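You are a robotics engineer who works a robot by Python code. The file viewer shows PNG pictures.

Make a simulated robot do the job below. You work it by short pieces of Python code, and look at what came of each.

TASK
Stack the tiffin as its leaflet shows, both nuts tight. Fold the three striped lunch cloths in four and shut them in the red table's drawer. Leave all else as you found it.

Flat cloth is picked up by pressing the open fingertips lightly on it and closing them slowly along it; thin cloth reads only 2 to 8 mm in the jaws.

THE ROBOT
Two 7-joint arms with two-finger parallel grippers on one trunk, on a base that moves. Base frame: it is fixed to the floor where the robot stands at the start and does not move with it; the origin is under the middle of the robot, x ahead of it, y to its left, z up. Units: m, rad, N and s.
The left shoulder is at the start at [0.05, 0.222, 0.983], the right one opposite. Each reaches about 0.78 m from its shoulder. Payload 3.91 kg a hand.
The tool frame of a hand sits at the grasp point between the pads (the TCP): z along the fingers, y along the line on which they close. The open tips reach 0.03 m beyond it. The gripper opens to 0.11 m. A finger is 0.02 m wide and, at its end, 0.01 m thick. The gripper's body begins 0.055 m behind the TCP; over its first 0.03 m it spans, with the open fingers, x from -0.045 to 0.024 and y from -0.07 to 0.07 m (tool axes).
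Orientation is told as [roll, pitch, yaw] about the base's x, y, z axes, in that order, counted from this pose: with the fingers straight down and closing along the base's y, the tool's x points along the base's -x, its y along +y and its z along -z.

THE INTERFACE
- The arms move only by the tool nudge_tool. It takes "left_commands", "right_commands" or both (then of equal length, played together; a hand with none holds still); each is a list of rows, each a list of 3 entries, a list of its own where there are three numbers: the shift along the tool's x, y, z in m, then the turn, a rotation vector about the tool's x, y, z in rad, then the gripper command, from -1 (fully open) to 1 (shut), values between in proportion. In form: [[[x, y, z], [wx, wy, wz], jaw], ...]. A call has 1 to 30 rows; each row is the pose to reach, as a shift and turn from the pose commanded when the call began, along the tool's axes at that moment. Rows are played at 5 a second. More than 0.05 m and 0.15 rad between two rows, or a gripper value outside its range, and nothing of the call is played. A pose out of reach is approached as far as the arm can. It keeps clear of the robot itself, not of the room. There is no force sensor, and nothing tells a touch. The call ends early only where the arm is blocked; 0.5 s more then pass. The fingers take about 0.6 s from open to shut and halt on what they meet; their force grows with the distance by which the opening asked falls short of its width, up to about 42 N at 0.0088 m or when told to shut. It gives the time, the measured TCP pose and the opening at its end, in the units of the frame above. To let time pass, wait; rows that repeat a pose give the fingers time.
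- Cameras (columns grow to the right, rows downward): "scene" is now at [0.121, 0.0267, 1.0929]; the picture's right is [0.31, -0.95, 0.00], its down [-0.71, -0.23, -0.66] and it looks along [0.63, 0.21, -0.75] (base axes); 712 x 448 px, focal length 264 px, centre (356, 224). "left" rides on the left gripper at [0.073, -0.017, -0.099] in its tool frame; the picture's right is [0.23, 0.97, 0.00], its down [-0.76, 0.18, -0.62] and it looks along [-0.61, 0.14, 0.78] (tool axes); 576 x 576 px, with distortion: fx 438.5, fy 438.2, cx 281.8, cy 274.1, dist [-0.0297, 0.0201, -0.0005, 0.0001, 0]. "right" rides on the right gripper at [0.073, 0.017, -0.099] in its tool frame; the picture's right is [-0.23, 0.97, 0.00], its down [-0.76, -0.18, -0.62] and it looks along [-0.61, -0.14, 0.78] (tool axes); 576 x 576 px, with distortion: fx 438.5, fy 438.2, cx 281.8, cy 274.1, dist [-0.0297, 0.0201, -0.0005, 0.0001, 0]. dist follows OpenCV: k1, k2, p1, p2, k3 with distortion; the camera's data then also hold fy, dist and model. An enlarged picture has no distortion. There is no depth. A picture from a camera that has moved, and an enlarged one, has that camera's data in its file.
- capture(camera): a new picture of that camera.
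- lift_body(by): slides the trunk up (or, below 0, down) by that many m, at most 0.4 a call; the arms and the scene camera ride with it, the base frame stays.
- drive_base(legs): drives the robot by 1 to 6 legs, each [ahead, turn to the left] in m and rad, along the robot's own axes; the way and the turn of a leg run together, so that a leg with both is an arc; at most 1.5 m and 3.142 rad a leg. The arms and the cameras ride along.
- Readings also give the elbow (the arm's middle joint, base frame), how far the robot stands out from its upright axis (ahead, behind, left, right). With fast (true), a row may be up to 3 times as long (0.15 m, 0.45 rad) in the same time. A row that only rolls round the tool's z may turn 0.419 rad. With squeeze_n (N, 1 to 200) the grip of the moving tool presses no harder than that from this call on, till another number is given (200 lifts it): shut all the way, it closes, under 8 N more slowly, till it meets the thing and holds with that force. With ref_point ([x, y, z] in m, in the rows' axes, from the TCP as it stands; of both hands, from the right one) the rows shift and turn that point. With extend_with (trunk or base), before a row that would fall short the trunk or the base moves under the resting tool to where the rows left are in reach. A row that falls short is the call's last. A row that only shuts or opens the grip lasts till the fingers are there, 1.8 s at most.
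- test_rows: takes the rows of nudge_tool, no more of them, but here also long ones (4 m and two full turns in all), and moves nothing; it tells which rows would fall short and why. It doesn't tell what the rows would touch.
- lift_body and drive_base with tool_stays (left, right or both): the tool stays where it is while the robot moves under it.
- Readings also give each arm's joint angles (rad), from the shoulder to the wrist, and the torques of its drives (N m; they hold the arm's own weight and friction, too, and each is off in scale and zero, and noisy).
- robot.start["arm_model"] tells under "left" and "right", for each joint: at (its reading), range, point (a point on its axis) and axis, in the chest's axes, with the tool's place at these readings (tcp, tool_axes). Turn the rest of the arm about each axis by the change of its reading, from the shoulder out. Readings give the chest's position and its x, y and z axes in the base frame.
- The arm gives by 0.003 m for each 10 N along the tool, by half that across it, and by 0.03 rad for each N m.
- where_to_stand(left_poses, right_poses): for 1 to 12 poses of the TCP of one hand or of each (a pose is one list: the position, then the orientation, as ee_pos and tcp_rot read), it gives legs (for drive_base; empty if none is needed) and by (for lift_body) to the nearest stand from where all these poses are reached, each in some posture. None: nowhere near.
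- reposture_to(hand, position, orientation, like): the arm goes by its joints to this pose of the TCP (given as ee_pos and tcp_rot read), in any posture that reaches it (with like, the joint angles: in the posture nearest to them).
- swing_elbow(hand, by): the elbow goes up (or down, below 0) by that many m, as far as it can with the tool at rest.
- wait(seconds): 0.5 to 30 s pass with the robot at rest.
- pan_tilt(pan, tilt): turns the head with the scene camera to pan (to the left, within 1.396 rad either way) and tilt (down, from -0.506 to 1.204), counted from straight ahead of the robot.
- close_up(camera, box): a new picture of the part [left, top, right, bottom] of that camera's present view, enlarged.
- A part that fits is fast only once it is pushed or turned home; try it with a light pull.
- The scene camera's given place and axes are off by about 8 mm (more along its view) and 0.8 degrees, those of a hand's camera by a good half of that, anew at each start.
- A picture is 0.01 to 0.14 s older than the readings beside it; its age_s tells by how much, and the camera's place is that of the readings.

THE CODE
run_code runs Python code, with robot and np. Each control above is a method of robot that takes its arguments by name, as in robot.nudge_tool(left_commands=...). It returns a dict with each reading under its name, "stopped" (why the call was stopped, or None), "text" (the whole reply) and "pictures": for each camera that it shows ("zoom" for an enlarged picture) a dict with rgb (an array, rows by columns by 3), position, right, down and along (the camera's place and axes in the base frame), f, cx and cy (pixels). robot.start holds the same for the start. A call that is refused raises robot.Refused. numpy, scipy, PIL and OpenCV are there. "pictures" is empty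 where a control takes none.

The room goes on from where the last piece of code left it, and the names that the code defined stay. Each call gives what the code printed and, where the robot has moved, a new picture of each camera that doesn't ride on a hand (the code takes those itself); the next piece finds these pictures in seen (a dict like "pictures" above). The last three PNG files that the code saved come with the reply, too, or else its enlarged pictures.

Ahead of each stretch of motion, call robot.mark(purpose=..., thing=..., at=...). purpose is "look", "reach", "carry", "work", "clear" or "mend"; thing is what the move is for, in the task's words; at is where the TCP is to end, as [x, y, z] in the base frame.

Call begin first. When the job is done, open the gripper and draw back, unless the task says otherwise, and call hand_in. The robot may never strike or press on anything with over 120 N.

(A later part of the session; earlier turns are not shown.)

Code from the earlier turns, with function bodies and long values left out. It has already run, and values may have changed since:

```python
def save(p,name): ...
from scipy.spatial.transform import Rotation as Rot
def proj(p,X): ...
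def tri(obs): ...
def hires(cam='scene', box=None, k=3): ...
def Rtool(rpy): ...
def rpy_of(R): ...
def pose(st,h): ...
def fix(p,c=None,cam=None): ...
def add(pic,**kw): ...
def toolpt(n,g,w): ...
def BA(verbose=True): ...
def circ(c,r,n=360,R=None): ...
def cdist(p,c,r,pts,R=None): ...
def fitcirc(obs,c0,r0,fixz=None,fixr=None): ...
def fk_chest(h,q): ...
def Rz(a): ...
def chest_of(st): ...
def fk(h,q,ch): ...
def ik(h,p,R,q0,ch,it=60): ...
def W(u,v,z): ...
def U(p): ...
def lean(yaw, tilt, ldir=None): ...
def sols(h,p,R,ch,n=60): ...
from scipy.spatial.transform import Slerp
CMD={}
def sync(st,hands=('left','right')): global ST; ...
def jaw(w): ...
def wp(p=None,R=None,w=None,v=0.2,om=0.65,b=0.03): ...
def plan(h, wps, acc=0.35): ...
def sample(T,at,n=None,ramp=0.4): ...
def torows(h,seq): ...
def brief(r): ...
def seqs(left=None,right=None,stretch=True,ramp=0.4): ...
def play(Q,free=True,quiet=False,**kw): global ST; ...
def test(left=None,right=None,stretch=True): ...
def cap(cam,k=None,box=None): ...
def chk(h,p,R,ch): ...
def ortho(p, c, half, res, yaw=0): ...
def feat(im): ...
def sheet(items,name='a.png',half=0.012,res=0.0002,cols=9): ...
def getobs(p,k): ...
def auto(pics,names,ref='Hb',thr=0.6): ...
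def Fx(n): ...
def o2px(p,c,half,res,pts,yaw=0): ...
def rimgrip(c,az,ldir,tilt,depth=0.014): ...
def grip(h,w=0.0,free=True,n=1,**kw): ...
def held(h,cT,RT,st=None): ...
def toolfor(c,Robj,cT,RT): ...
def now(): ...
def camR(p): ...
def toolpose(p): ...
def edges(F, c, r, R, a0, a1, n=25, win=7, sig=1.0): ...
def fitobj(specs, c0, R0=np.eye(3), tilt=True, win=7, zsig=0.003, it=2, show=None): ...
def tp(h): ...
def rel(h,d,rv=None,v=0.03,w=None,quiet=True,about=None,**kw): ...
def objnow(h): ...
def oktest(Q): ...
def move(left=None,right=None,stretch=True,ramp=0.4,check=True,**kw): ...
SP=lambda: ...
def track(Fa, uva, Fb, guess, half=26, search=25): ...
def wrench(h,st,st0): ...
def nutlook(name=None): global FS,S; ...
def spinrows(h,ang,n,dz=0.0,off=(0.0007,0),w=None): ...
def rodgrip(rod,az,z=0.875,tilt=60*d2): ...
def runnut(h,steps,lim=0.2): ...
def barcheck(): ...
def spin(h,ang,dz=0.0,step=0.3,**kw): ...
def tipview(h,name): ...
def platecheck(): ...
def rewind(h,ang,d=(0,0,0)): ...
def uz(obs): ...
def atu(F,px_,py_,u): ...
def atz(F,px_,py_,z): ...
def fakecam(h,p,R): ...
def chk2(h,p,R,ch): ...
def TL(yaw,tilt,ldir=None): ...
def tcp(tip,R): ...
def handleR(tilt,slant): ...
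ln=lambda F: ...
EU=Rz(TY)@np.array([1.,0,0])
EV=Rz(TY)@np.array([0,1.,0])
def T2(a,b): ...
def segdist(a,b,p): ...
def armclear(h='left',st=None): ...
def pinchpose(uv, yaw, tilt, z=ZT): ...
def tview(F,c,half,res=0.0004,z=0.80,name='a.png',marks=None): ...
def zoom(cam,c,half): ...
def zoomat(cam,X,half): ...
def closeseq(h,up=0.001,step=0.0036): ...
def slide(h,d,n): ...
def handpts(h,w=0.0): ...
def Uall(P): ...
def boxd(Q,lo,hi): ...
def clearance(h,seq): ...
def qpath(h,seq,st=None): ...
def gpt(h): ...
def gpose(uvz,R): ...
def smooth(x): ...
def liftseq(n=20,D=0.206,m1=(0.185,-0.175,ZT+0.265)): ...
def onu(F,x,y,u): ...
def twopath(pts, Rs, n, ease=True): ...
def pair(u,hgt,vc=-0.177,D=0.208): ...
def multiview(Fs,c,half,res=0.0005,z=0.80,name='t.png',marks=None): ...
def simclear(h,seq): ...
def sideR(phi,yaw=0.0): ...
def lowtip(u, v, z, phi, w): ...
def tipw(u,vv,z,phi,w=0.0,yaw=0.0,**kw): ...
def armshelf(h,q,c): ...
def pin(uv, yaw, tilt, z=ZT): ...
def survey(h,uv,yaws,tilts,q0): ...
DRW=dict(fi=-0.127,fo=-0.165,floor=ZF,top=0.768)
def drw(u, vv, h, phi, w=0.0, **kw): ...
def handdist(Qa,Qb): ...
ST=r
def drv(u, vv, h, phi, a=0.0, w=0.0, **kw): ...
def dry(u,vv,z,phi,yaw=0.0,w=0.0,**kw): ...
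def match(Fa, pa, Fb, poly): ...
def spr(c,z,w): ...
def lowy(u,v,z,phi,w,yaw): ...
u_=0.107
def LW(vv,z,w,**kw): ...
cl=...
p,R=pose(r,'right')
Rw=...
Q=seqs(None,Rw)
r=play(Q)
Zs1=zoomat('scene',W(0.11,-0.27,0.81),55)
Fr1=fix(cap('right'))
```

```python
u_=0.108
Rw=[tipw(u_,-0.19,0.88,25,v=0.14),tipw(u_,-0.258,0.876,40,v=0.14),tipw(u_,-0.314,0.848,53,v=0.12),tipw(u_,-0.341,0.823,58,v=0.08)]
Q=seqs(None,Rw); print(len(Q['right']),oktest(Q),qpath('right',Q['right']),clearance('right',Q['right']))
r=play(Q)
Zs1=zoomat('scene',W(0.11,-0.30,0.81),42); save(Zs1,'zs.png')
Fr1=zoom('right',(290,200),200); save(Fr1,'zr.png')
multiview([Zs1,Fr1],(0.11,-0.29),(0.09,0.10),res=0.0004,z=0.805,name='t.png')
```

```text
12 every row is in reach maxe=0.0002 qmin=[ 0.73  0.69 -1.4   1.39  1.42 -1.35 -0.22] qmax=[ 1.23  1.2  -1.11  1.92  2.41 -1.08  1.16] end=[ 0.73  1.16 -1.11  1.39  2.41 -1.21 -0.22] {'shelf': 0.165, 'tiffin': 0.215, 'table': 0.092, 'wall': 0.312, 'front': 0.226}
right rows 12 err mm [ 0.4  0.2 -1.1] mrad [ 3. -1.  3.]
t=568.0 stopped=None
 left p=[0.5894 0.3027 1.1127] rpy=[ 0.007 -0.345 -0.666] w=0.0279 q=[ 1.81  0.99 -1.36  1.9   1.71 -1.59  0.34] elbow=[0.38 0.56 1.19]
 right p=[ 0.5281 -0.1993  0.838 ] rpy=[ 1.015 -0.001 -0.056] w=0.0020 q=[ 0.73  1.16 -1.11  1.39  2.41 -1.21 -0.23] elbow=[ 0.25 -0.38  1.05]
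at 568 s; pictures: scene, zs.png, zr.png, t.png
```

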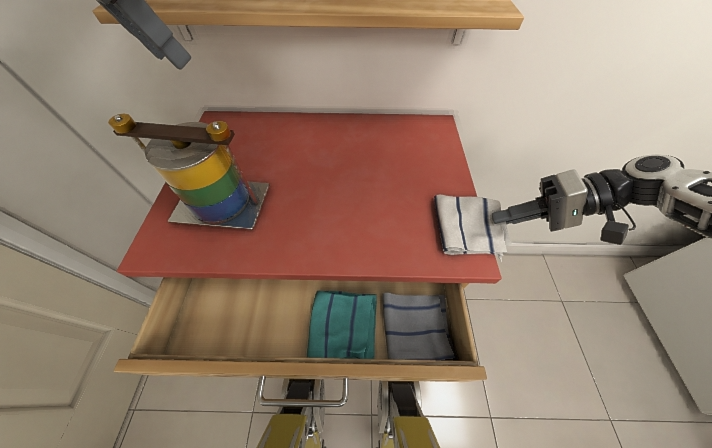

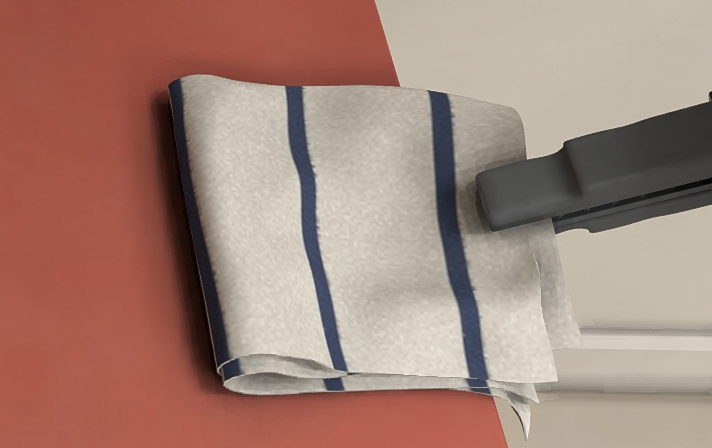

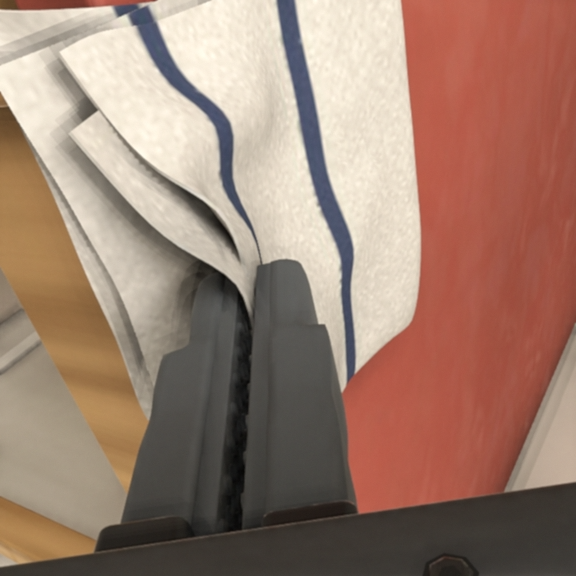

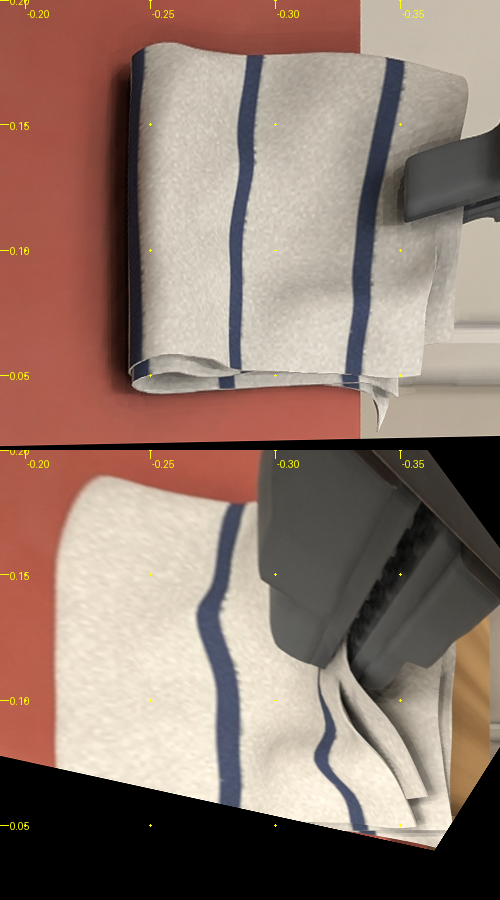

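```python
def LT(vv,z,phi,w,**kw):
    p,R,w=lowtip(u_,vv,z,phi,w); return wp(p,R,w,**kw)
robot.mark(purpose="reach",thing="white striped lunch cloth (all four layers)",at=[float(x) for x in lowtip(u_,-0.3435,0.803,62,0)[0]])
Rw=[LT(-0.342,0.821,58,0.014,b=0.004),LT(-0.373,0.816,59,0.035,v=0.08,b=0.008),LT(-0.377,0.767,62,0.058,v=0.09,b=0.008),LT(-0.345,0.768,62,0.058,v=0.06)]
Rw[0]['wv']=0.06
Q=seqs(None,Rw); print(len(Q['right']),oktest(Q),qpath('right',Q['right']),clearance('right',Q['right']))
r=play(Q,free=False)
p,R=pose(r,'right'); print('low tip',U(p-R[:,1]*r['right_grip_width']/2+0.0304*R[:,2]))
Zs1=zoomat('scene',W(0.11,-0.30,0.81),42); save(Zs1,'zs.png')
Fr1=zoom('right',(290,200),200); save(Fr1,'zr.png')
```

```text
10 every row is in reach maxe=0.0001 qmin=[ 0.67  1.08 -1.11  1.2   2.4  -1.31 -0.38] qmax=[ 0.73  1.17 -1.09  1.41  2.47 -1.21 -0.21] end=[ 0.67  1.08 -1.11  1.28  2.46 -1.22 -0.33] {'shelf': 0.187, 'tiffin': 0.418, 'table': 0.078, 'wall': 0.311, 'front': 0.208}
right rows 10 err mm [0.  0.5 1.3] mrad [-7.  8.  3.]
t=570.6 stopped=None
 left p=[0.5894 0.3028 1.1128] rpy=[ 0.007 -0.345 -0.666] w=0.0279 q=[ 1.81  0.99 -1.36  1.9   1.71 -1.59  0.34] elbow=[0.38 0.56 1.19]
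 right p=[ 0.5282 -0.1905  0.8092] rpy=[ 1.075  0.008 -0.056] w=0.0577 q=[ 0.69  1.08 -1.12  1.29  2.46 -1.22 -0.32] elbow=[ 0.26 -0.37  1.03]
low tip [ 0.1076 -0.3447  0.7694]
at 571 s; pictures: scene, zs.png, zr.png
```

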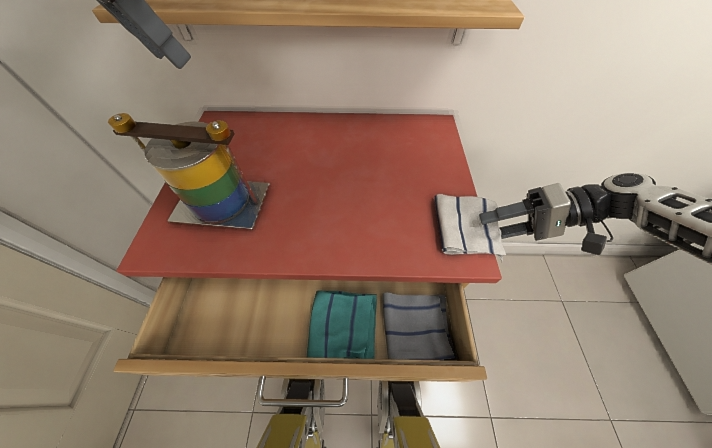

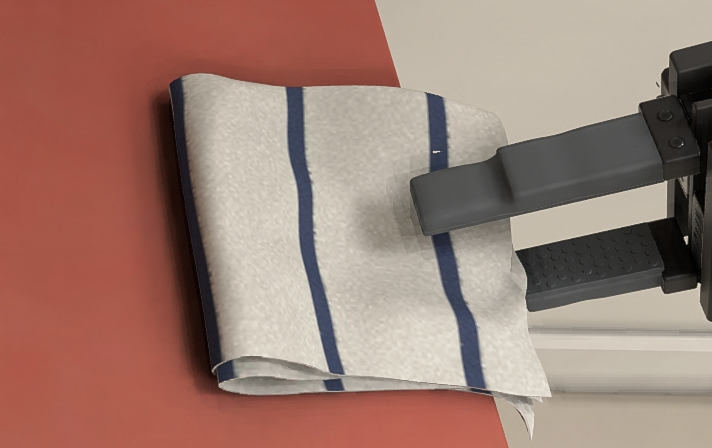

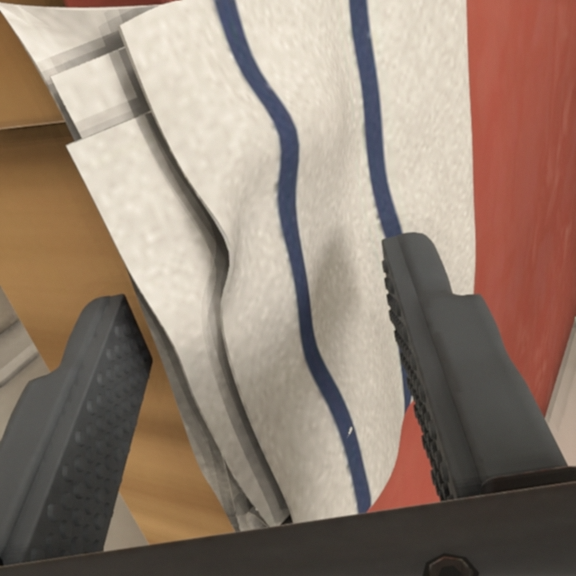

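```python
cl=[lowtip(u_,vv,z,62,w) for vv,z,w in zip([-.3415,-.3415,-.342,-.3425,-.343,-.3435,-.3435,-.3435],[.774,.781,.788,.794,.798,.801,.8025,.803],[.053,.046,.038,.030,.022,.014,.007,0.0])]
r=play({'right':cl},free=False)
p,R=pose(r,'right'); print('tip',U(p+0.0304*R[:,2]))
Fr1=zoom('right',(290,200),160); save(Fr1,'zr.png')
Zs1=zoomat('scene',W(0.11,-0.30,0.81),42); save(Zs1,'zs.png')
Zd=zoomat('scene',W(-0.05,0.0,0.70),110); tview(Zd,(-0.04,0.0),(0.11,0.30),res=0.0006,z=0.688,name='t.png')
```

```text
right rows 8 err mm [-0.2  0.6  2.4] mrad [2. 4. 1.]
t=572.5 stopped=None
 left p=[0.5893 0.3029 1.1128] rpy=[ 0.007 -0.345 -0.666] w=0.0279 q=[ 1.81  0.99 -1.36  1.9   1.71 -1.59  0.34] elbow=[0.38 0.56 1.19]
 right p=[ 0.5273 -0.2025  0.8197] rpy=[ 1.084  0.004 -0.058] w=0.0035 q=[ 0.69  1.1  -1.1   1.28  2.47 -1.26 -0.32] elbow=[ 0.26 -0.37  1.03]
tip [ 0.1077 -0.3429  0.8055]
at 573 s; pictures: scene, zr.png, zs.png, t.png
```

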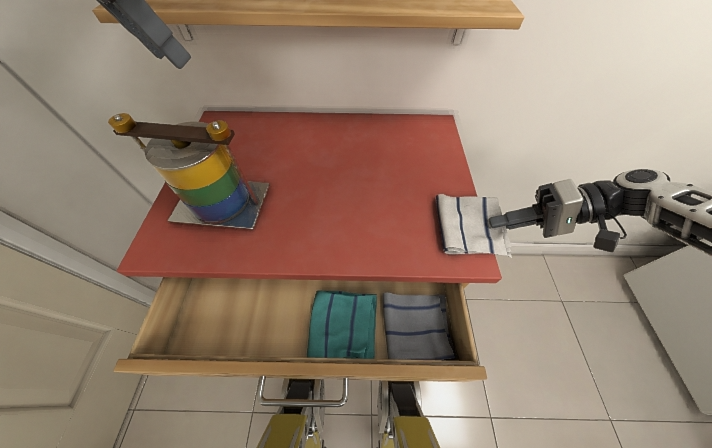

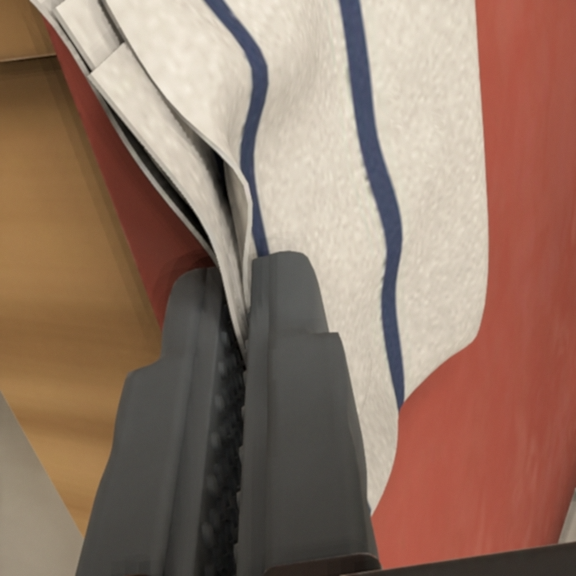

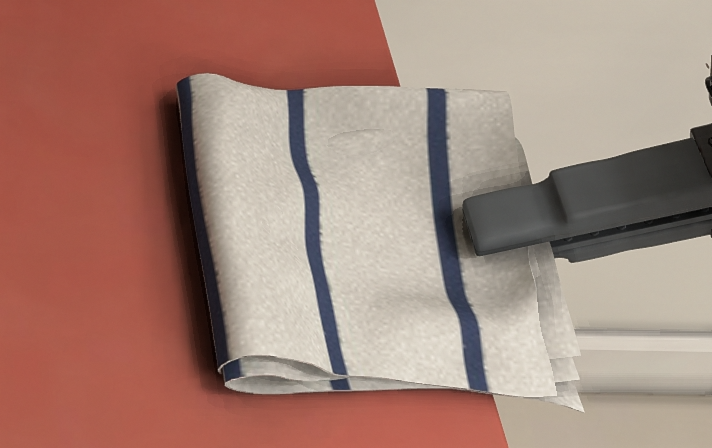

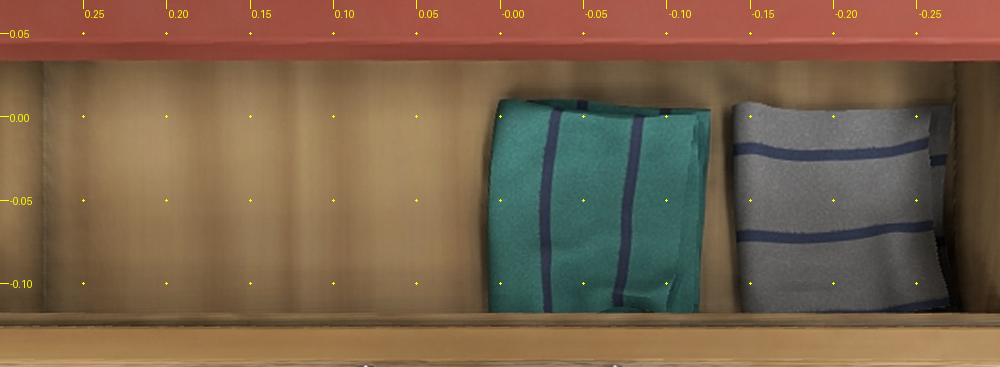

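```python
print(DRW)
def drl(u,vv,z,phi,yaw=0.0,ln=0.0,w=0.0,**kw):
    # ln: extra lean of the wrist toward the robot (deg)
    R=Rot.from_rotvec(-np.radians(ln)*EV).as_matrix()@Rz(yaw)@sideR(phi); return wp(W(u,vv,z)-0.0304*R[:,2],R,w,**kw)
print(U(drl(-0.05,0.05,0.699,0,0,10)['p']))
for phi in (10,20,30,40):
    for ln in (0,4,8,12):
        for uu in (-0.046,-0.052):
            k=drl(uu,0.05,0.699,phi,0,ln,0.022); c=clearance('right',[(k['p'],k['R'],k['w'])])
            print(phi,ln,uu,c['table'],c['front'],end=' | ')
        print()
```

```text
{'fi': -0.127, 'fo': -0.165, 'floor': 0.682, 'top': 0.768}
[-0.0553  0.05    0.7289]
10 0 -0.046 0.001 0.044 | 10 0 -0.052 0.007 0.044 | 
10 4 -0.046 0.006 0.036 | 10 4 -0.052 0.012 0.036 | 
10 8 -0.046 0.011 0.028 | 10 8 -0.052 0.017 0.03 | 
10 12 -0.046 0.017 0.022 | 10 12 -0.052 0.023 0.026 | 
20 0 -0.046 0.001 0.038 | 20 0 -0.052 0.007 0.038 | 
20 4 -0.046 0.007 0.03 | 20 4 -0.052 0.013 0.03 | 
20 8 -0.046 0.013 0.022 | 20 8 -0.052 0.019 0.024 | 
20 12 -0.046 0.018 0.017 | 20 12 -0.052 0.023 0.021 | 
30 0 -0.046 0.001 0.028 | 30 0 -0.052 0.007 0.028 | 
30 4 -0.046 0.006 0.021 | 30 4 -0.052 0.012 0.021 | 
30 8 -0.046 0.012 0.013 | 30 8 -0.052 0.017 0.015 | 
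30 12 -0.046 0.016 0.009 | 30 12 -0.052 0.022 0.015 | 
40 0 -0.046 0.001 0.016 | 40 0 -0.052 0.007 0.016 | 
40 4 -0.046 0.007 0.008 | 40 4 -0.052 0.013 0.009 | 
40 8 -0.046 0.012 0.002 | 40 8 -0.052 0.017 0.008 | 
40 12 -0.046 0.016 0.006 | 40 12 -0.052 0.022 0.005 |
at 573 s; pictures: none, as the robot has not moved
```

```python
C1=[tipw(u_,-0.337,0.83,56,v=0.10),tipw(0.10,-0.27,0.90,40,v=0.16),drl(0.055,-0.16,0.945,28,0.1),drl(-0.03,0.02,0.945,22,0.55),drl(-0.062,0.125,0.915,20,0.75,4,v=0.16)]
C2=[drl(-0.062,0.150,0.84,20,0.70,4,v=0.10),drl(-0.053,0.150,0.785,22,0.08,5,v=0.08),drl(-0.050,0.11,0.75,24,0,5,v=0.07),drl(-0.050,0.06,0.722,24,0,5,v=0.07)]
Q=seqs(None,C1+C2); print(len(Q['right']),oktest(Q)); print(qpath('right',Q['right'])); print(clearance('right',Q['right']))
pl_,Rl_=pose(ST,'left'); print(handdist(Q['right'],[(pl_,Rl_,0.028)]*len(Q['right'])), min(simclear('right',Q['right'])))
```

```text
36 every row is in reach
maxe=0.0001 qmin=[ 0.69 -0.28 -1.9   1.3   0.73 -1.41 -0.31] qmax=[ 1.4   1.23 -1.11  2.13  2.46 -1.    1.95] end=[ 1.06  0.08 -1.9   1.8   0.73 -1.    1.95]
{'shelf': 0.17, 'tiffin': 0.079, 'table': 0.009, 'wall': 0.312, 'front': 0.048}
0.051 0.129
at 573 s; pictures: scene
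```

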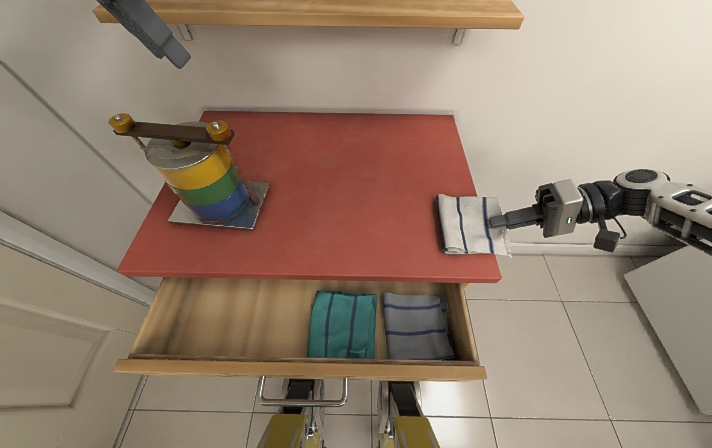

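```python
robot.mark(purpose="carry",thing="white striped lunch cloth",at=[float(x) for x in drl(-0.05,0.048,0.699,24,0,5)['p']])
r=move(right=C1)
Zs1=zoomat('scene',W(-0.06,0.13,0.83),80); save(Zs1,'zs.png')
Fr1=fix(cap('right')); save(Fr1,'zr.png')
```

```text
right rows 19 err mm [ 1.7  0.3 -2.2] mrad [-2. -0.  1.]
t=576.7 stopped=None
 left p=[0.5894 0.3027 1.1127] rpy=[ 0.007 -0.345 -0.666] w=0.0279 q=[ 1.81  0.99 -1.36  1.9   1.71 -1.59  0.34] elbow=[0.38 0.56 1.19]
 right p=[0.3933 0.2938 0.9418] rpy=[ 0.3   -0.05   0.693] w=0.0033 q=[ 1.4  -0.22 -1.51  1.6   1.51 -1.39  1.06] elbow=[ 0.45 -0.04  1.1 ]
at 577 s; pictures: scene, zs.png, zr.png
```

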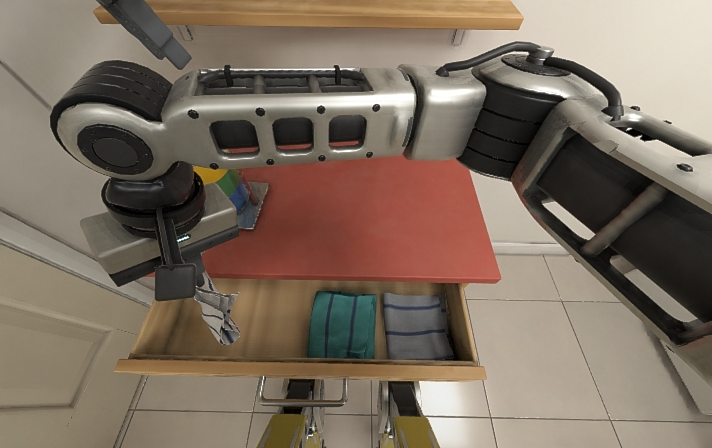

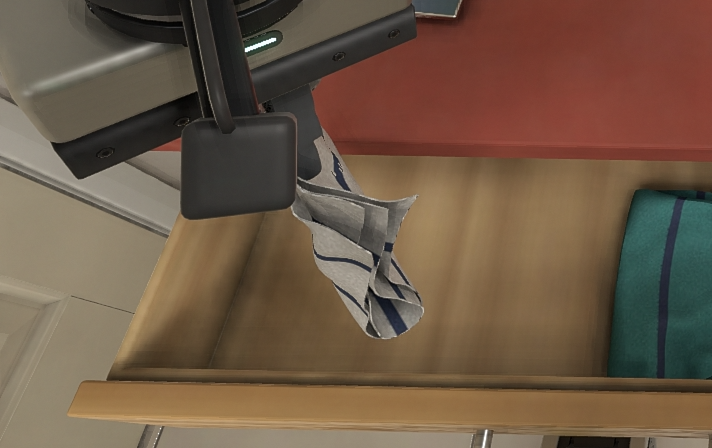

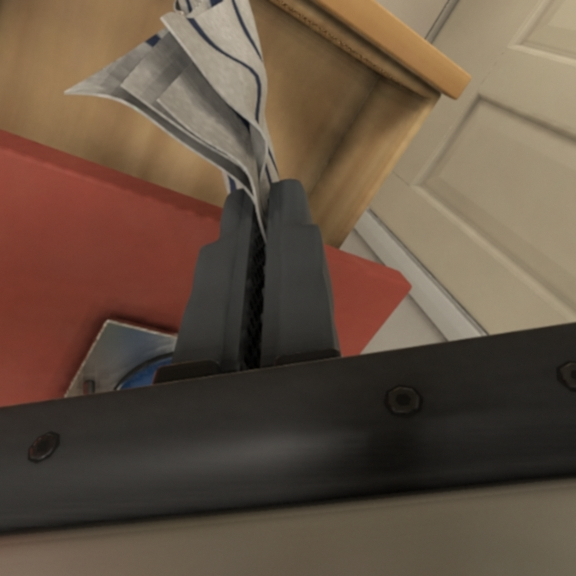

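```python
for z in (0.80,0.81,0.82): print(z,np.round(atz(Zs1,385,338,z),3),np.round(atz(Zs1,423,315,z),3))
print(np.round(U(tri([(Zs1,417,196),(Fr1,65,93)])[0]),3))
print(np.round(U(tri([(Zs1,372,268),(Fr1,162,18)])[0]),3))
p,R=pose(ST,'right'); print(U(p+0.0304*R[:,2]))
```

```text
0.8 [-0.113  0.111  0.8  ] [-0.101  0.094  0.8  ]
0.81 [-0.114  0.107  0.81 ] [-0.102  0.09   0.81 ]
0.82 [-0.116  0.102  0.82 ] [-0.104  0.085  0.82 ]
[-0.073  0.059  0.921]
[-0.098  0.076  0.907]
[-0.0603  0.1253  0.9128]
at 577 s; pictures: none, as the robot has not moved
```

```python
C2=[drl(-0.061,0.148,0.84,20,0.68,4,v=0.10),drl(-0.058,0.150,0.782,22,0.08,5,v=0.08),drl(-0.053,0.112,0.748,24,0,5,v=0.07),drl(-0.050,0.062,0.722,24,0,5,v=0.07)]
Q=seqs(None,C2); print(len(Q['right']),oktest(Q)); print(qpath('right',Q['right'])); print(clearance('right',Q['right']))
r=play(Q)
Zs1=zoomat('scene',W(-0.06,0.10,0.70),60); save(Zs1,'zs.png')
Fr1=fix(cap('right')); save(Fr1,'zr.png')
multiview([Zs1,Fr1],(-0.05,0.09),(0.09,0.13),res=0.0005,z=0.690,name='t.png')
```

```text
19 every row is in reach
maxe=0.0002 qmin=[ 1.06 -0.28 -1.91  1.49  0.73 -1.38  1.06] qmax=[ 1.39  0.06 -1.52  1.79  1.5  -1.    1.96] end=[ 1.06  0.06 -1.91  1.79  0.73 -1.    1.96]
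{'shelf': 0.286, 'tiffin': 0.081, 'table': 0.009, 'wall': 0.429, 'front': 0.048}
right rows 19 err mm [-1.1  0.8  3.3] mrad [ 0.  0. -3.]
t=581.5 stopped=None
 left p=[0.5894 0.3026 1.1127] rpy=[ 0.007 -0.345 -0.666] w=0.0279 q=[ 1.81  0.99 -1.36  1.9   1.71 -1.59  0.34] elbow=[0.38 0.56 1.19]
 right p=[0.391  0.2264 0.753 ] rpy=[ 0.419 -0.087 -0.062] w=0.0033 q=[ 1.05  0.07 -1.9   1.81  0.73 -1.02  1.96] elbow=[ 0.43 -0.13  0.99]
at 582 s; pictures: scene, zs.png, zr.png, t.png
```

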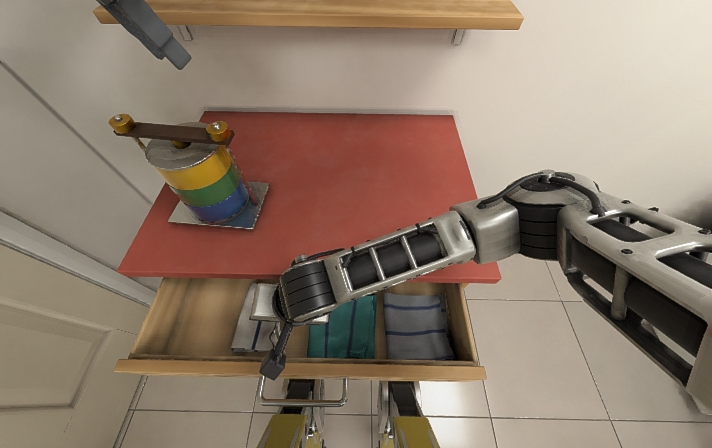

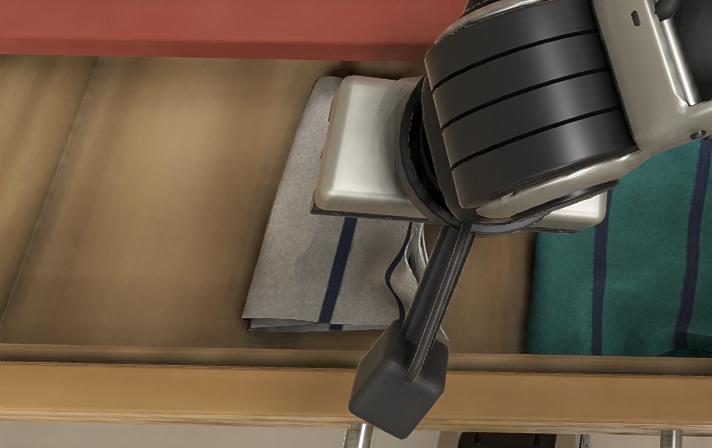

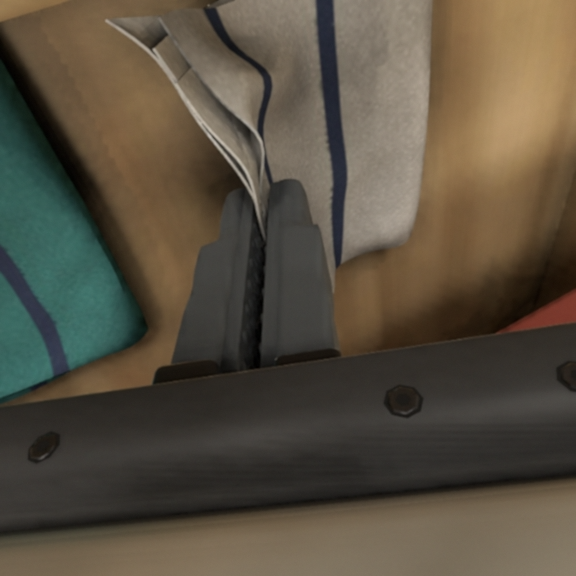

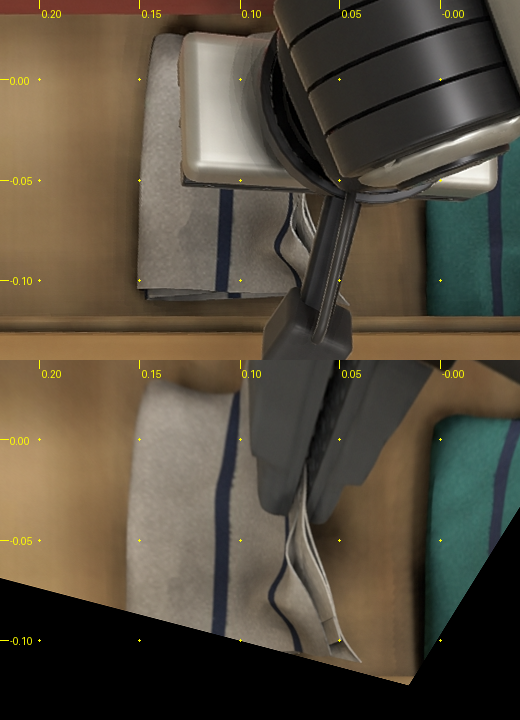

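```python
k1=drl(-0.050,0.046,0.699,25,0,5,v=0.05)
Q=seqs(None,[k1]); print(oktest(Q),clearance('right',Q['right']))
r=play(Q,quiet=True)
robot.mark(purpose="clear",thing="white striped lunch cloth",at=[float(x) for x in drl(-0.062,0.0,0.80,25,0,5)['p']])
k2=drl(-0.050,0.043,0.701,25,0,5,w=0.022,b=0.002); k2['wv']=0.05
Rw=[k2,drl(-0.052,0.026,0.730,25,0,5,w=0.022,v=0.06,b=0.01),drl(-0.064,-0.005,0.80,25,0,5,w=0.022,v=0.15)]
Q=seqs(None,Rw); print(oktest(Q),clearance('right',Q['right']))
r=play(Q)
Zs1=zoomat('scene',W(-0.06,0.10,0.70),60); save(Zs1,'zs.png')
Fr1=fix(cap('right')); save(Fr1,'zr.png')
multiview([Zs1,Fr1],(-0.05,0.06),(0.09,0.15),res=0.0005,z=0.690,name='t.png')
```

```text
every row is in reach {'shelf': 0.356, 'tiffin': 0.109, 'table': 0.011, 'wall': 0.476, 'front': 0.024}
every row is in reach {'shelf': 0.355, 'tiffin': 0.111, 'table': 0.011, 'wall': 0.477, 'front': 0.023}
right rows 10 err mm [1.4 0.5 0.8] mrad [-1.  3.  2.]
t=585.5 stopped=None
 left p=[0.5894 0.3027 1.1127] rpy=[ 0.007 -0.345 -0.666] w=0.0279 q=[ 1.81  0.99 -1.36  1.9   1.71 -1.59  0.34] elbow=[0.38 0.56 1.19]
 right p=[0.3756 0.1596 0.8282] rpy=[ 0.435 -0.084 -0.057] w=0.0217 q=[ 1.2   0.3  -1.84  2.2   0.8  -1.13  2.02] elbow=[ 0.43 -0.19  1.03]
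at 586 s; pictures: scene, zs.png, zr.png, t.png
```

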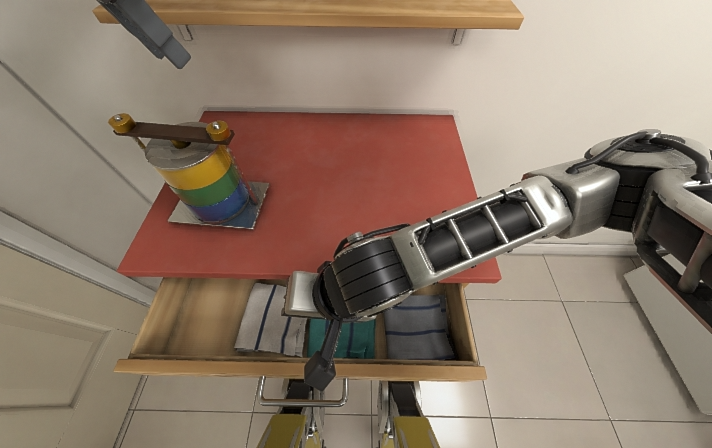

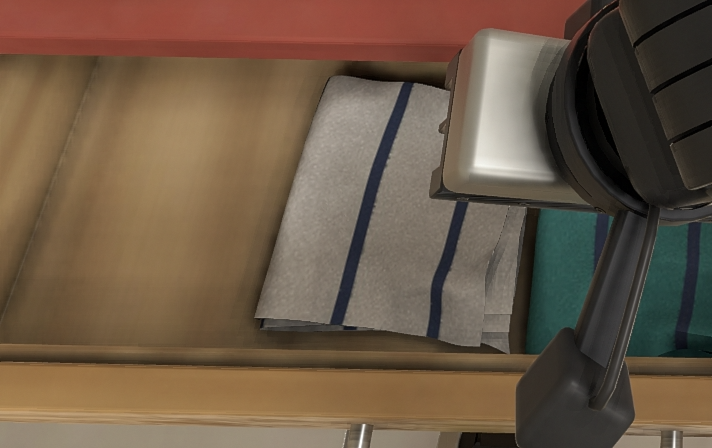

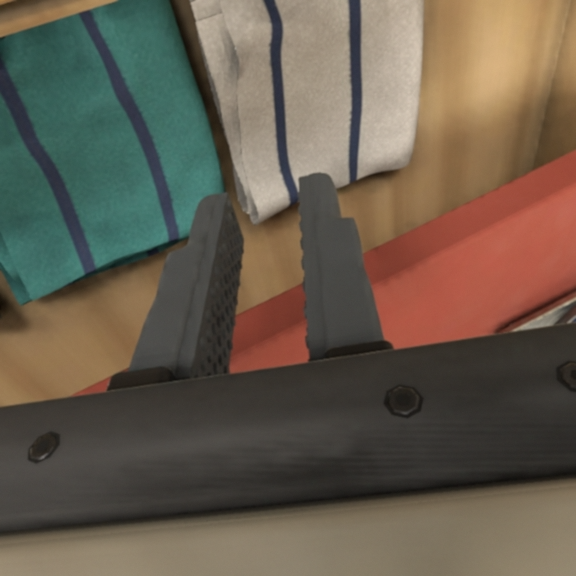

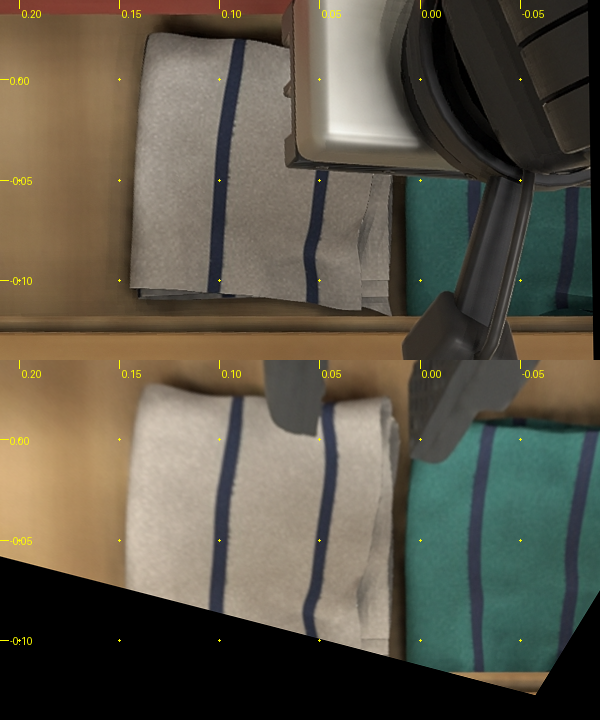

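```python
def boxpts(lo,hi,n=6):
    g=np.array(np.meshgrid(*[np.linspace(a,b,n) for a,b in zip(lo,hi)])).reshape(3,-1).T
    return g
HB=np.vstack([boxpts((-0.045,-0.07,-0.125),(0.028,0.07,-0.055),9),boxpts((-0.08,-0.03,-0.17),(-0.04,0.03,-0.10),4),boxpts((0.05,-0.01,-0.135),(0.11,0.045,-0.085),4),
   np.array([(0.047*np.cos(a),0.047*np.sin(a),z) for a in np.arange(12)*np.pi/6 for z in (-0.14,-0.16,-0.19,-0.225)])])
HF=boxpts((-0.011,-0.02,-0.055),(0.011,0.02,0.0),5)
TIPC=np.array([(x,y,0.0304) for x in (-0.01,0.01) for y in (-0.011,0.011)])
def pushpose(uf,vv,z,phi,yaw):
    # closed fingertips whose foremost corner is at u=uf
    R=Rz(yaw)@sideR(phi); off=max((TIPC-[0,0,0.0304])@R.T@EU)
    return W(uf-off,vv,z)-0.0304*R[:,2],R,0.0
def pclear(seq,faces):
    o=dict(top=9,panel=9,fing=9,torso=9)
    for (p,R,w),f in zip(seq,faces):
        B=Uall(p+HB@R.T); Fq=Uall(p+HF@R.T); A=np.vstack([B,Fq,Uall(p+TIPC@R.T)])
        o['top']=min(o['top'],boxd(A,(0,-0.338,0.777),(0.467,0.338,0.798)).min())
        o['panel']=min(o['panel'],boxd(B,(f,-0.287,0.6745),(0.4,0.287,0.768)).min())
        o['fing']=min(o['fing'],boxd(Fq,(f,-0.287,0.6745),(0.4,0.287,0.768)).min())
        o['torso']=min(o['torso'],boxd(A,(-0.42,-0.078-0.14,0.3),(-0.236,-0.078+0.14,1.3)).min())
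    return {k:round(float(v),3) for k,v in o.items()}
for vv in (-0.20,-0.235):
  for (ph0,y0,ph1,y1) in [(55,-0.55,72,-1.1),(60,-0.65,75,-1.1),(50,-0.6,70,-1.25),(65,-0.75,75,-1.0)]:
    s=np.linspace(0,1,10); fs=-0.150+0.18*s
    seq=[pushpose(f,vv,0.728,ph0+(ph1-ph0)*t,y0+(y1-y0)*t) for f,t in zip(fs,s)]
    p0,R0=CMD['right']; sl=Slerp([0,1],Rot.from_matrix([R0,seq[0][1]]))
    app=[(p0+(seq[0][0]-p0)*t,sl(t).as_matrix(),0) for t in np.linspace(0.1,1,10)]
    print(vv,ph0,y0,ph1,y1,pclear(seq,fs),qpath('right',app+seq))
```

```text
-0.2 55 -0.55 72 -1.1 {'top': 0.016, 'panel': 0.013, 'fing': 0.009, 'torso': 0.0} maxe=0.0001 qmin=[-0.91  0.34 -2.    1.96 -1.29 -1.1   2.09] qmax=[ 1.14  1.23 -0.26  2.44  0.64  0.08  2.98] end=[-0.66  0.34 -0.26  1.96 -1.25  0.08  2.9 ]
-0.2 60 -0.65 75 -1.1 {'top': 0.018, 'panel': 0.02, 'fing': 0.012, 'torso': 0.0} maxe=0.0001 qmin=[-1.13  0.2  -2.    1.92 -1.26 -1.1   2.1 ] qmax=[ 1.13  1.15 -0.15  2.43  0.62  0.33  2.98] end=[-0.68  0.2  -0.15  1.92 -1.16  0.25  2.71]
-0.2 50 -0.6 70 -1.25 {'top': 0.016, 'panel': 0.019, 'fing': 0.009, 'torso': 0.0} maxe=0.0002 qmin=[-0.67  0.39 -2.02  1.99 -1.29 -1.11  2.09] qmax=[ 1.14  1.26 -0.42  2.45  0.65 -0.23  2.98] end=[-0.63  0.39 -0.42  1.99 -1.29 -0.23  2.98]
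-0.2 65 -0.75 75 -1.0 {'top': 0.012, 'panel': 0.028, 'fing': 0.015, 'torso': 0.0} maxe=0.0001 qmin=[-1.13  0.41 -1.99  1.9  -1.37 -1.1   2.11] qmax=[ 1.12  1.13 -0.21  2.42  0.6   0.33  2.98] end=[-0.61  0.45 -0.3   1.9  -0.62  0.17  2.33]
-0.235 55 -0.55 72 -1.1 {'top': 0.016, 'panel': 0.032, 'fing': 0.009, 'torso': 0.002} maxe=0.0002 qmin=[-1.13  0.41 -2.01  1.95 -1.16 -1.09  2.08] qmax=[ 1.14  1.28 -0.18  2.45  0.64  0.2   2.98] end=[-0.68  0.41 -0.19  1.95 -0.94  0.13  2.67]
-0.235 60 -0.65 75 -1.1 {'top': 0.018, 'panel': 0.036, 'fing': 0.012, 'torso': 0.0} maxe=0.0002 qmin=[-1.13  0.42 -2.    1.91 -1.33 -1.09  1.9 ] qmax=[ 1.13  1.26 -0.24  2.44  0.62  0.23  2.98] end=[-0.66  0.47 -0.25  1.91 -0.16  0.17  1.92]
-0.235 50 -0.6 70 -1.25 {'top': 0.016, 'panel': 0.033, 'fing': 0.009, 'torso': 0.0} maxe=0.0002 qmin=[-1.    0.36 -2.03  2.   -1.27 -1.11  2.09] qmax=[ 1.14  1.32 -0.25  2.47  0.65 -0.07  2.98] end=[-0.7   0.36 -0.25  2.   -1.27 -0.07  2.97]
-0.235 65 -0.75 75 -1.0 {'top': 0.012, 'panel': 0.041, 'fing': 0.015, 'torso': 0.0} maxe=0.0002 qmin=[-1.13  0.42 -1.99  1.89 -1.29 -1.1   1.66] qmax=[ 1.13  1.16 -0.17  2.44  0.6   0.35  2.98] end=[-0.6   0.63 -0.34  1.89  0.07  0.21  1.79]
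at 586 s; pictures: none, as the robot has not moved
```

```python
def pushpose(uf,vv,z,tilt,yaw):
    R=TL(yaw,np.radians(tilt)); off=max((TIPC-[0,0,0.0304])@R.T@EU)
    return W(uf-off,vv,z)-0.0304*R[:,2],R,0.0
for vv in (-0.17,-0.21):
  for (t0,y0,t1,y1) in [(45,0.9,62,0.4),(50,0.8,62,0.5),(55,0.7,65,0.5),(60,0.6,60,0.6),(65,0.55,65,0.55),(45,1.0,68,0.6)]:
    s=np.linspace(0,1,10); fs=-0.150+0.18*s
    seq=[pushpose(f,vv,0.722,t0+(t1-t0)*t,y0+(y1-y0)*t) for f,t in zip(fs,s)]
    p0,R0=CMD['right']; sl=Slerp([0,1],Rot.from_matrix([R0,seq[0][1]]))
    app=[(p0+(seq[0][0]-p0)*t,sl(t).as_matrix(),0) for t in np.linspace(0.1,1,10)]
    print(vv,t0,y0,t1,y1,pclear(seq,fs),qpath('right',app+seq))
```

```text
-0.17 45 0.9 62 0.4 {'top': 0.004, 'panel': 0.004, 'fing': 0.006, 'torso': 0.0} maxe=0.0002 qmin=[ 0.81  0.34 -2.55  2.05 -0.86 -1.27  1.6 ] qmax=[ 1.19  0.85 -1.91  2.45  0.67 -1.12  2.  ] end=[ 0.81  0.73 -2.18  2.05 -0.79 -1.27  1.96]
-0.17 50 0.8 62 0.5 {'top': 0.0, 'panel': 0.012, 'fing': 0.009, 'torso': 0.0} maxe=0.0000 qmin=[ 0.74  0.33 -2.54  2.05 -0.99 -1.36  1.73] qmax=[ 1.18  0.81 -1.91  2.44  0.65 -1.15  2.02] end=[ 0.89  0.75 -2.27  2.05 -0.84 -1.18  2.  ]
-0.17 55 0.7 65 0.5 {'top': 0.0, 'panel': 0.019, 'fing': 0.013, 'torso': 0.0} maxe=0.0000 qmin=[ 0.66  0.33 -2.54  2.02 -1.09 -1.49  1.82] qmax=[ 1.18  0.76 -1.91  2.43  0.63 -1.16  2.06] end=[ 0.89  0.73 -2.31  2.02 -0.91 -1.22  2.06]
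-0.17 60 0.6 60 0.6 {'top': 0.0, 'panel': 0.027, 'fing': 0.016, 'torso': 0.0} maxe=0.0001 qmin=[ 0.59  0.33 -2.55  2.07 -1.15 -1.61  1.9 ] qmax=[ 1.17  0.74 -1.92  2.41  0.62 -1.11  2.11] end=[ 1.04  0.73 -2.41  2.07 -0.83 -1.11  2.06]
-0.17 65 0.55 65 0.55 {'top': 0.0, 'panel': 0.032, 'fing': 0.018, 'torso': 0.0} maxe=0.0001 qmin=[ 0.55  0.32 -2.54  2.02 -1.21 -1.66  1.96] qmax=[ 1.17  0.69 -1.92  2.4   0.6  -1.19  2.14] end=[ 0.98  0.69 -2.42  2.02 -0.91 -1.23  2.13]
-0.17 45 1.0 68 0.6 {'top': 0.0, 'panel': 0.0, 'fing': 0.004, 'torso': 0.0} maxe=0.0001 qmin=[ 0.82  0.34 -2.55  1.97 -1.09 -1.17  1.55] qmax=[ 1.19  0.92 -1.91  2.44  0.67 -0.95  2.09] end=[ 0.82  0.81 -2.22  1.97 -1.09 -1.06  2.09]
-0.21 45 0.9 62 0.4 {'top': 0.004, 'panel': 0.017, 'fing': 0.006, 'torso': 0.0} maxe=0.0000 qmin=[ 0.8   0.35 -2.54  2.07 -1.   -1.19  1.64] qmax=[ 1.19  1.06 -1.91  2.48  0.66 -0.93  2.02] end=[ 0.8   0.87 -2.19  2.07 -0.89 -1.17  2.02]
-0.21 50 0.8 62 0.5 {'top': 0.0, 'panel': 0.022, 'fing': 0.009, 'torso': 0.0} maxe=0.0000 qmin=[ 0.75  0.35 -2.54  2.06 -1.14 -1.27  1.77] qmax=[ 1.18  1.01 -1.92  2.47  0.64 -1.06  2.06] end=[ 0.88  0.9  -2.26  2.06 -0.95 -1.08  2.06]
-0.21 55 0.7 65 0.5 {'top': 0.0, 'panel': 0.026, 'fing': 0.013, 'torso': 0.0} maxe=0.0002 qmin=[ 0.66  0.35 -2.55  2.03 -1.23 -1.38  1.87] qmax=[ 1.18  0.94 -1.92  2.46  0.63 -1.13  2.12] end=[ 0.89  0.87 -2.3   2.03 -1.02 -1.13  2.12]
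-0.21 60 0.6 60 0.6 {'top': 0.0, 'panel': 0.032, 'fing': 0.016, 'torso': 0.0} maxe=0.0000 qmin=[ 0.59  0.34 -2.54  2.07 -1.28 -1.5   1.94] qmax=[ 1.17  0.9  -1.92  2.44  0.61 -1.    2.11] end=[ 1.04  0.89 -2.42  2.07 -0.95 -1.    2.11]
-0.21 65 0.55 65 0.55 {'top': 0.0, 'panel': 0.037, 'fing': 0.018, 'torso': 0.0} maxe=0.0000 qmin=[ 0.55  0.34 -2.54  2.02 -1.33 -1.56  2.  ] qmax=[ 1.17  0.85 -1.92  2.43  0.6  -1.14  2.19] end=[ 0.99  0.84 -2.43  2.02 -1.03 -1.14  2.19]
-0.21 45 1.0 68 0.6 {'top': 0.0, 'panel': 0.012, 'fing': 0.004, 'torso': 0.0} maxe=0.0001 qmin=[ 0.82  0.36 -2.55  1.97 -1.21 -1.14  1.58] qmax=[ 1.19  1.11 -1.91  2.47  0.66 -0.78  2.19] end=[ 0.82  0.94 -2.22  1.97 -1.21 -0.99  2.19]
at 586 s; pictures: none, as the robot has not moved
```

```python
def pushpose(uf,vv,z,tilt,yaw,roll=0.0):
    R=TL(yaw,np.radians(tilt))@Rz(roll); off=max((TIPC-[0,0,0.0304])@R.T@EU)
    return W(uf-off,vv,z)-0.0304*R[:,2],R,0.0
res=[]
for z in (0.70,0.72,0.735):
  for tilt in (50,60,70,80):
    for yaw in (0.0,0.2,0.4,0.6):
      for roll in (-0.8,-0.4,0,0.4,0.8,1.2):
        k=pushpose(0.03,-0.24,z,tilt,yaw,roll); c=pclear([k],[0.03]); res.append((c['top'],z,tilt,yaw,roll,c['panel'],c['torso']))
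res.sort(reverse=True)
for x in res[:12]: print(x)
print()
for x in [x for x in res if x[2]<=60 and abs(x[4])<0.5][:10]: print(x)
print()
for tilt in (45,55,65):
    for yaw in (0.4,0.6,0.8,1.0):
        print(tilt,yaw,[pclear([pushpose(-0.16,-0.24,0.72,tilt,yaw,roll)],[-0.15])['torso'] for roll in (-0.8,-0.4,0,0.4)])
```

```text
(0.051, 0.7, 80, 0.0, 0, 0.078, 0.006)
(0.05, 0.7, 80, 0.2, 0.4, 0.073, 0.027)
(0.045, 0.7, 80, 0.4, 0.4, 0.067, 0.065)
(0.045, 0.7, 80, 0.0, 0.4, 0.076, 0.006)
(0.045, 0.7, 80, 0.0, -0.4, 0.076, 0.006)
(0.044, 0.7, 80, 0.2, 0.8, 0.073, 0.028)
(0.043, 0.7, 80, 0.0, 0.8, 0.076, 0.006)
(0.043, 0.7, 80, 0.0, -0.8, 0.076, 0.006)
(0.042, 0.7, 80, 0.4, 0.8, 0.067, 0.06)
(0.042, 0.7, 80, 0.0, 1.2, 0.076, 0.006)
(0.041, 0.72, 80, 0.0, 0, 0.079, 0.006)
(0.039, 0.7, 80, 0.2, 1.2, 0.071, 0.027)

(0.027, 0.72, 60, 0.0, 0, 0.066, 0.019)
(0.026, 0.7, 60, 0.0, 0, 0.058, 0.019)
(0.024, 0.7, 60, 0.2, 0.4, 0.054, 0.038)
(0.021, 0.72, 60, 0.2, 0.4, 0.059, 0.038)
(0.02, 0.72, 60, 0.0, 0.4, 0.067, 0.017)
(0.02, 0.72, 60, 0.0, -0.4, 0.067, 0.019)
(0.017, 0.72, 60, 0.2, -0.4, 0.06, 0.035)
(0.017, 0.72, 50, 0.0, 0, 0.06, 0.038)
(0.017, 0.7, 60, 0.4, 0.4, 0.047, 0.057)
(0.017, 0.7, 60, 0.0, 0.4, 0.057, 0.017)

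45 0.4 [0.0, 0.0, 0.0, 0.0]
45 0.6 [0.0, 0.0, 0.0, 0.0]
45 0.8 [0.016, 0.001, 0.0, 0.003]
45 1.0 [0.035, 0.02, 0.008, 0.013]
55 0.4 [0.0, 0.0, 0.0, 0.0]
55 0.6 [0.001, 0.0, 0.0, 0.0]
55 0.8 [0.023, 0.009, 0.005, 0.013]
55 1.0 [0.045, 0.03, 0.021, 0.023]
65 0.4 [0.0, 0.0, 0.0, 0.0]
65 0.6 [0.003, 0.0, 0.0, 0.003]
65 0.8 [0.027, 0.016, 0.015, 0.024]
65 1.0 [0.046, 0.038, 0.033, 0.037]
at 586 s; pictures: none, as the robot has not moved
```

```python
def PP(uf,vv,z,tilt,yaw,roll,w=0.0,**kw):
    p,R,_=pushpose(uf,vv,z,tilt,yaw,roll); return wp(p,R,w,**kw)
VP=-0.24; ZP=0.718
A1=[PP(-0.085,-0.15,0.825,45,1.25,0.55,w=0.012),PP(-0.170,VP-0.01,0.795,58,1.02,0.35,b=0.025),PP(-0.168,VP,ZP,62,0.98,0.35,v=0.12)]
P1=[PP(-0.10,VP,ZP,67,0.80,0.37,v=0.07),PP(-0.03,VP,ZP,73,0.58,0.4,v=0.07),PP(0.02,VP,ZP,76,0.44,0.4,v=0.05)]
Q=seqs(None,A1); print(len(Q['right']),oktest(Q),qpath('right',Q['right']),pclear(Q['right'],[-0.15]*len(Q['right'])))
print([np.round(U(p+0.0304*R[:,2]),3).tolist() for p,R,w in Q['right']])
Qa=seqs(None,A1+P1); print(len(Qa['right']),oktest(Qa),qpath('right',Qa['right']))
faces=[max(-0.15,Uall(p+TIPC@R.T)[:,0].max()) if i>len(Q['right'])-3 else -0.15 for i,(p,R,w) in enumerate(Qa['right'])]
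print(pclear(Qa['right'],faces))
q=np.array(ST['right_joint angles']); c=chest_of(ST)
for p,R,w in Qa['right'][::3]:
    q,e,el=ik('right',p,R,q,c); print(np.round(q,2),np.round(U(el),2))
```

```text
15 right hand would fall short: row 5, 6, 7, 8, 9, 10, 11, 12, 13, 14, 15 (row 5: the arm would meet the robot's body; short by 0.026 m and 0.122 rad; no clear posture reaches the last pose from here; it does with the base -0.1 m ahead and 0.0 to the left; it does with the tool turned by [0.332, -0.367, -0.157] rad about the base axes; with extend_with the robot looks for a place from which the rows are in reach) maxe=0.0243 qmin=[ 0.4   0.33 -2.3   2.04 -1.9  -1.11  1.41] qmax=[ 1.24  1.58 -1.85  2.49  0.77 -0.31  2.58] end=[ 0.4   1.26 -2.16  2.04 -1.87 -0.79  2.58] {'top': 0.053, 'panel': 0.043, 'fing': 0.026, 'torso': 0.002}
[[-0.064, -0.01, 0.802], [-0.068, -0.028, 0.804], [-0.074, -0.052, 0.808], [-0.08, -0.076, 0.812], [-0.086, -0.1, 0.816], [-0.092, -0.124, 0.82], [-0.101, -0.146, 0.822], [-0.121, -0.175, 0.817], [-0.144, -0.203, 0.809], [-0.168, -0.232, 0.8], [-0.181, -0.247, 0.785], [-0.182, -0.246, 0.764], [-0.182, -0.243, 0.741], [-0.181, -0.241, 0.724], [-0.181, -0.24, 0.718]]
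30 right hand would fall short: row 5, 6, 7, 8, 9, 10, 11, 12, 13, 14, 15, 16, 17, 18, 19, 20, 21, 22, 23, 24, 25, 26, 27, 28, 29, 30 (row 5: the arm would meet the robot's body; short by 0.025 m and 0.122 rad; the last pose is in reach with the trunk moved by -0.1 m; with extend_with the robot looks for a place from which the rows are in reach) maxe=0.0244 qmin=[ 0.41  0.33 -2.29  1.86 -1.89 -1.11  1.41] qmax=[ 1.24  1.57 -1.85  2.49  0.77 -0.3   2.68] end=[ 0.43  0.98 -1.87  1.86 -1.43 -1.09  2.66]
{'top': 0.034, 'panel': 0.038, 'fing': 0.01, 'torso': 0.002}
[ 1.2   0.33 -1.85  2.22  0.77 -1.11  2.  ] [ 0.01 -0.38  1.04]
[ 1.23  0.63 -2.04  2.48  0.4  -0.99  1.82] [-0.02 -0.46  1.05]
[ 1.29  1.09 -2.34  2.49 -0.06 -0.45  1.49] [-0.11 -0.55  1.09]
[ 0.63  1.57 -2.2   2.46 -1.58 -0.41  2.28] [-0.25 -0.6   1.13]
[ 0.53  1.35 -2.27  2.16 -1.86 -0.74  2.54] [-0.22 -0.59  1.07]
[ 0.5   1.21 -2.24  2.02 -1.79 -0.87  2.6 ] [-0.21 -0.57  1.03]
[ 0.51  1.16 -2.18  1.99 -1.71 -0.93  2.65] [-0.2  -0.57  1.02]
[ 0.5   1.09 -2.1   1.95 -1.6  -1.02  2.67] [-0.19 -0.56  1.01]
[ 0.5   1.03 -2.04  1.91 -1.51 -1.09  2.68] [-0.18 -0.54  0.99]
[ 0.5   0.98 -1.98  1.88 -1.42 -1.13  2.67] [-0.17 -0.54  0.98]
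at 586 s; pictures: scene
```

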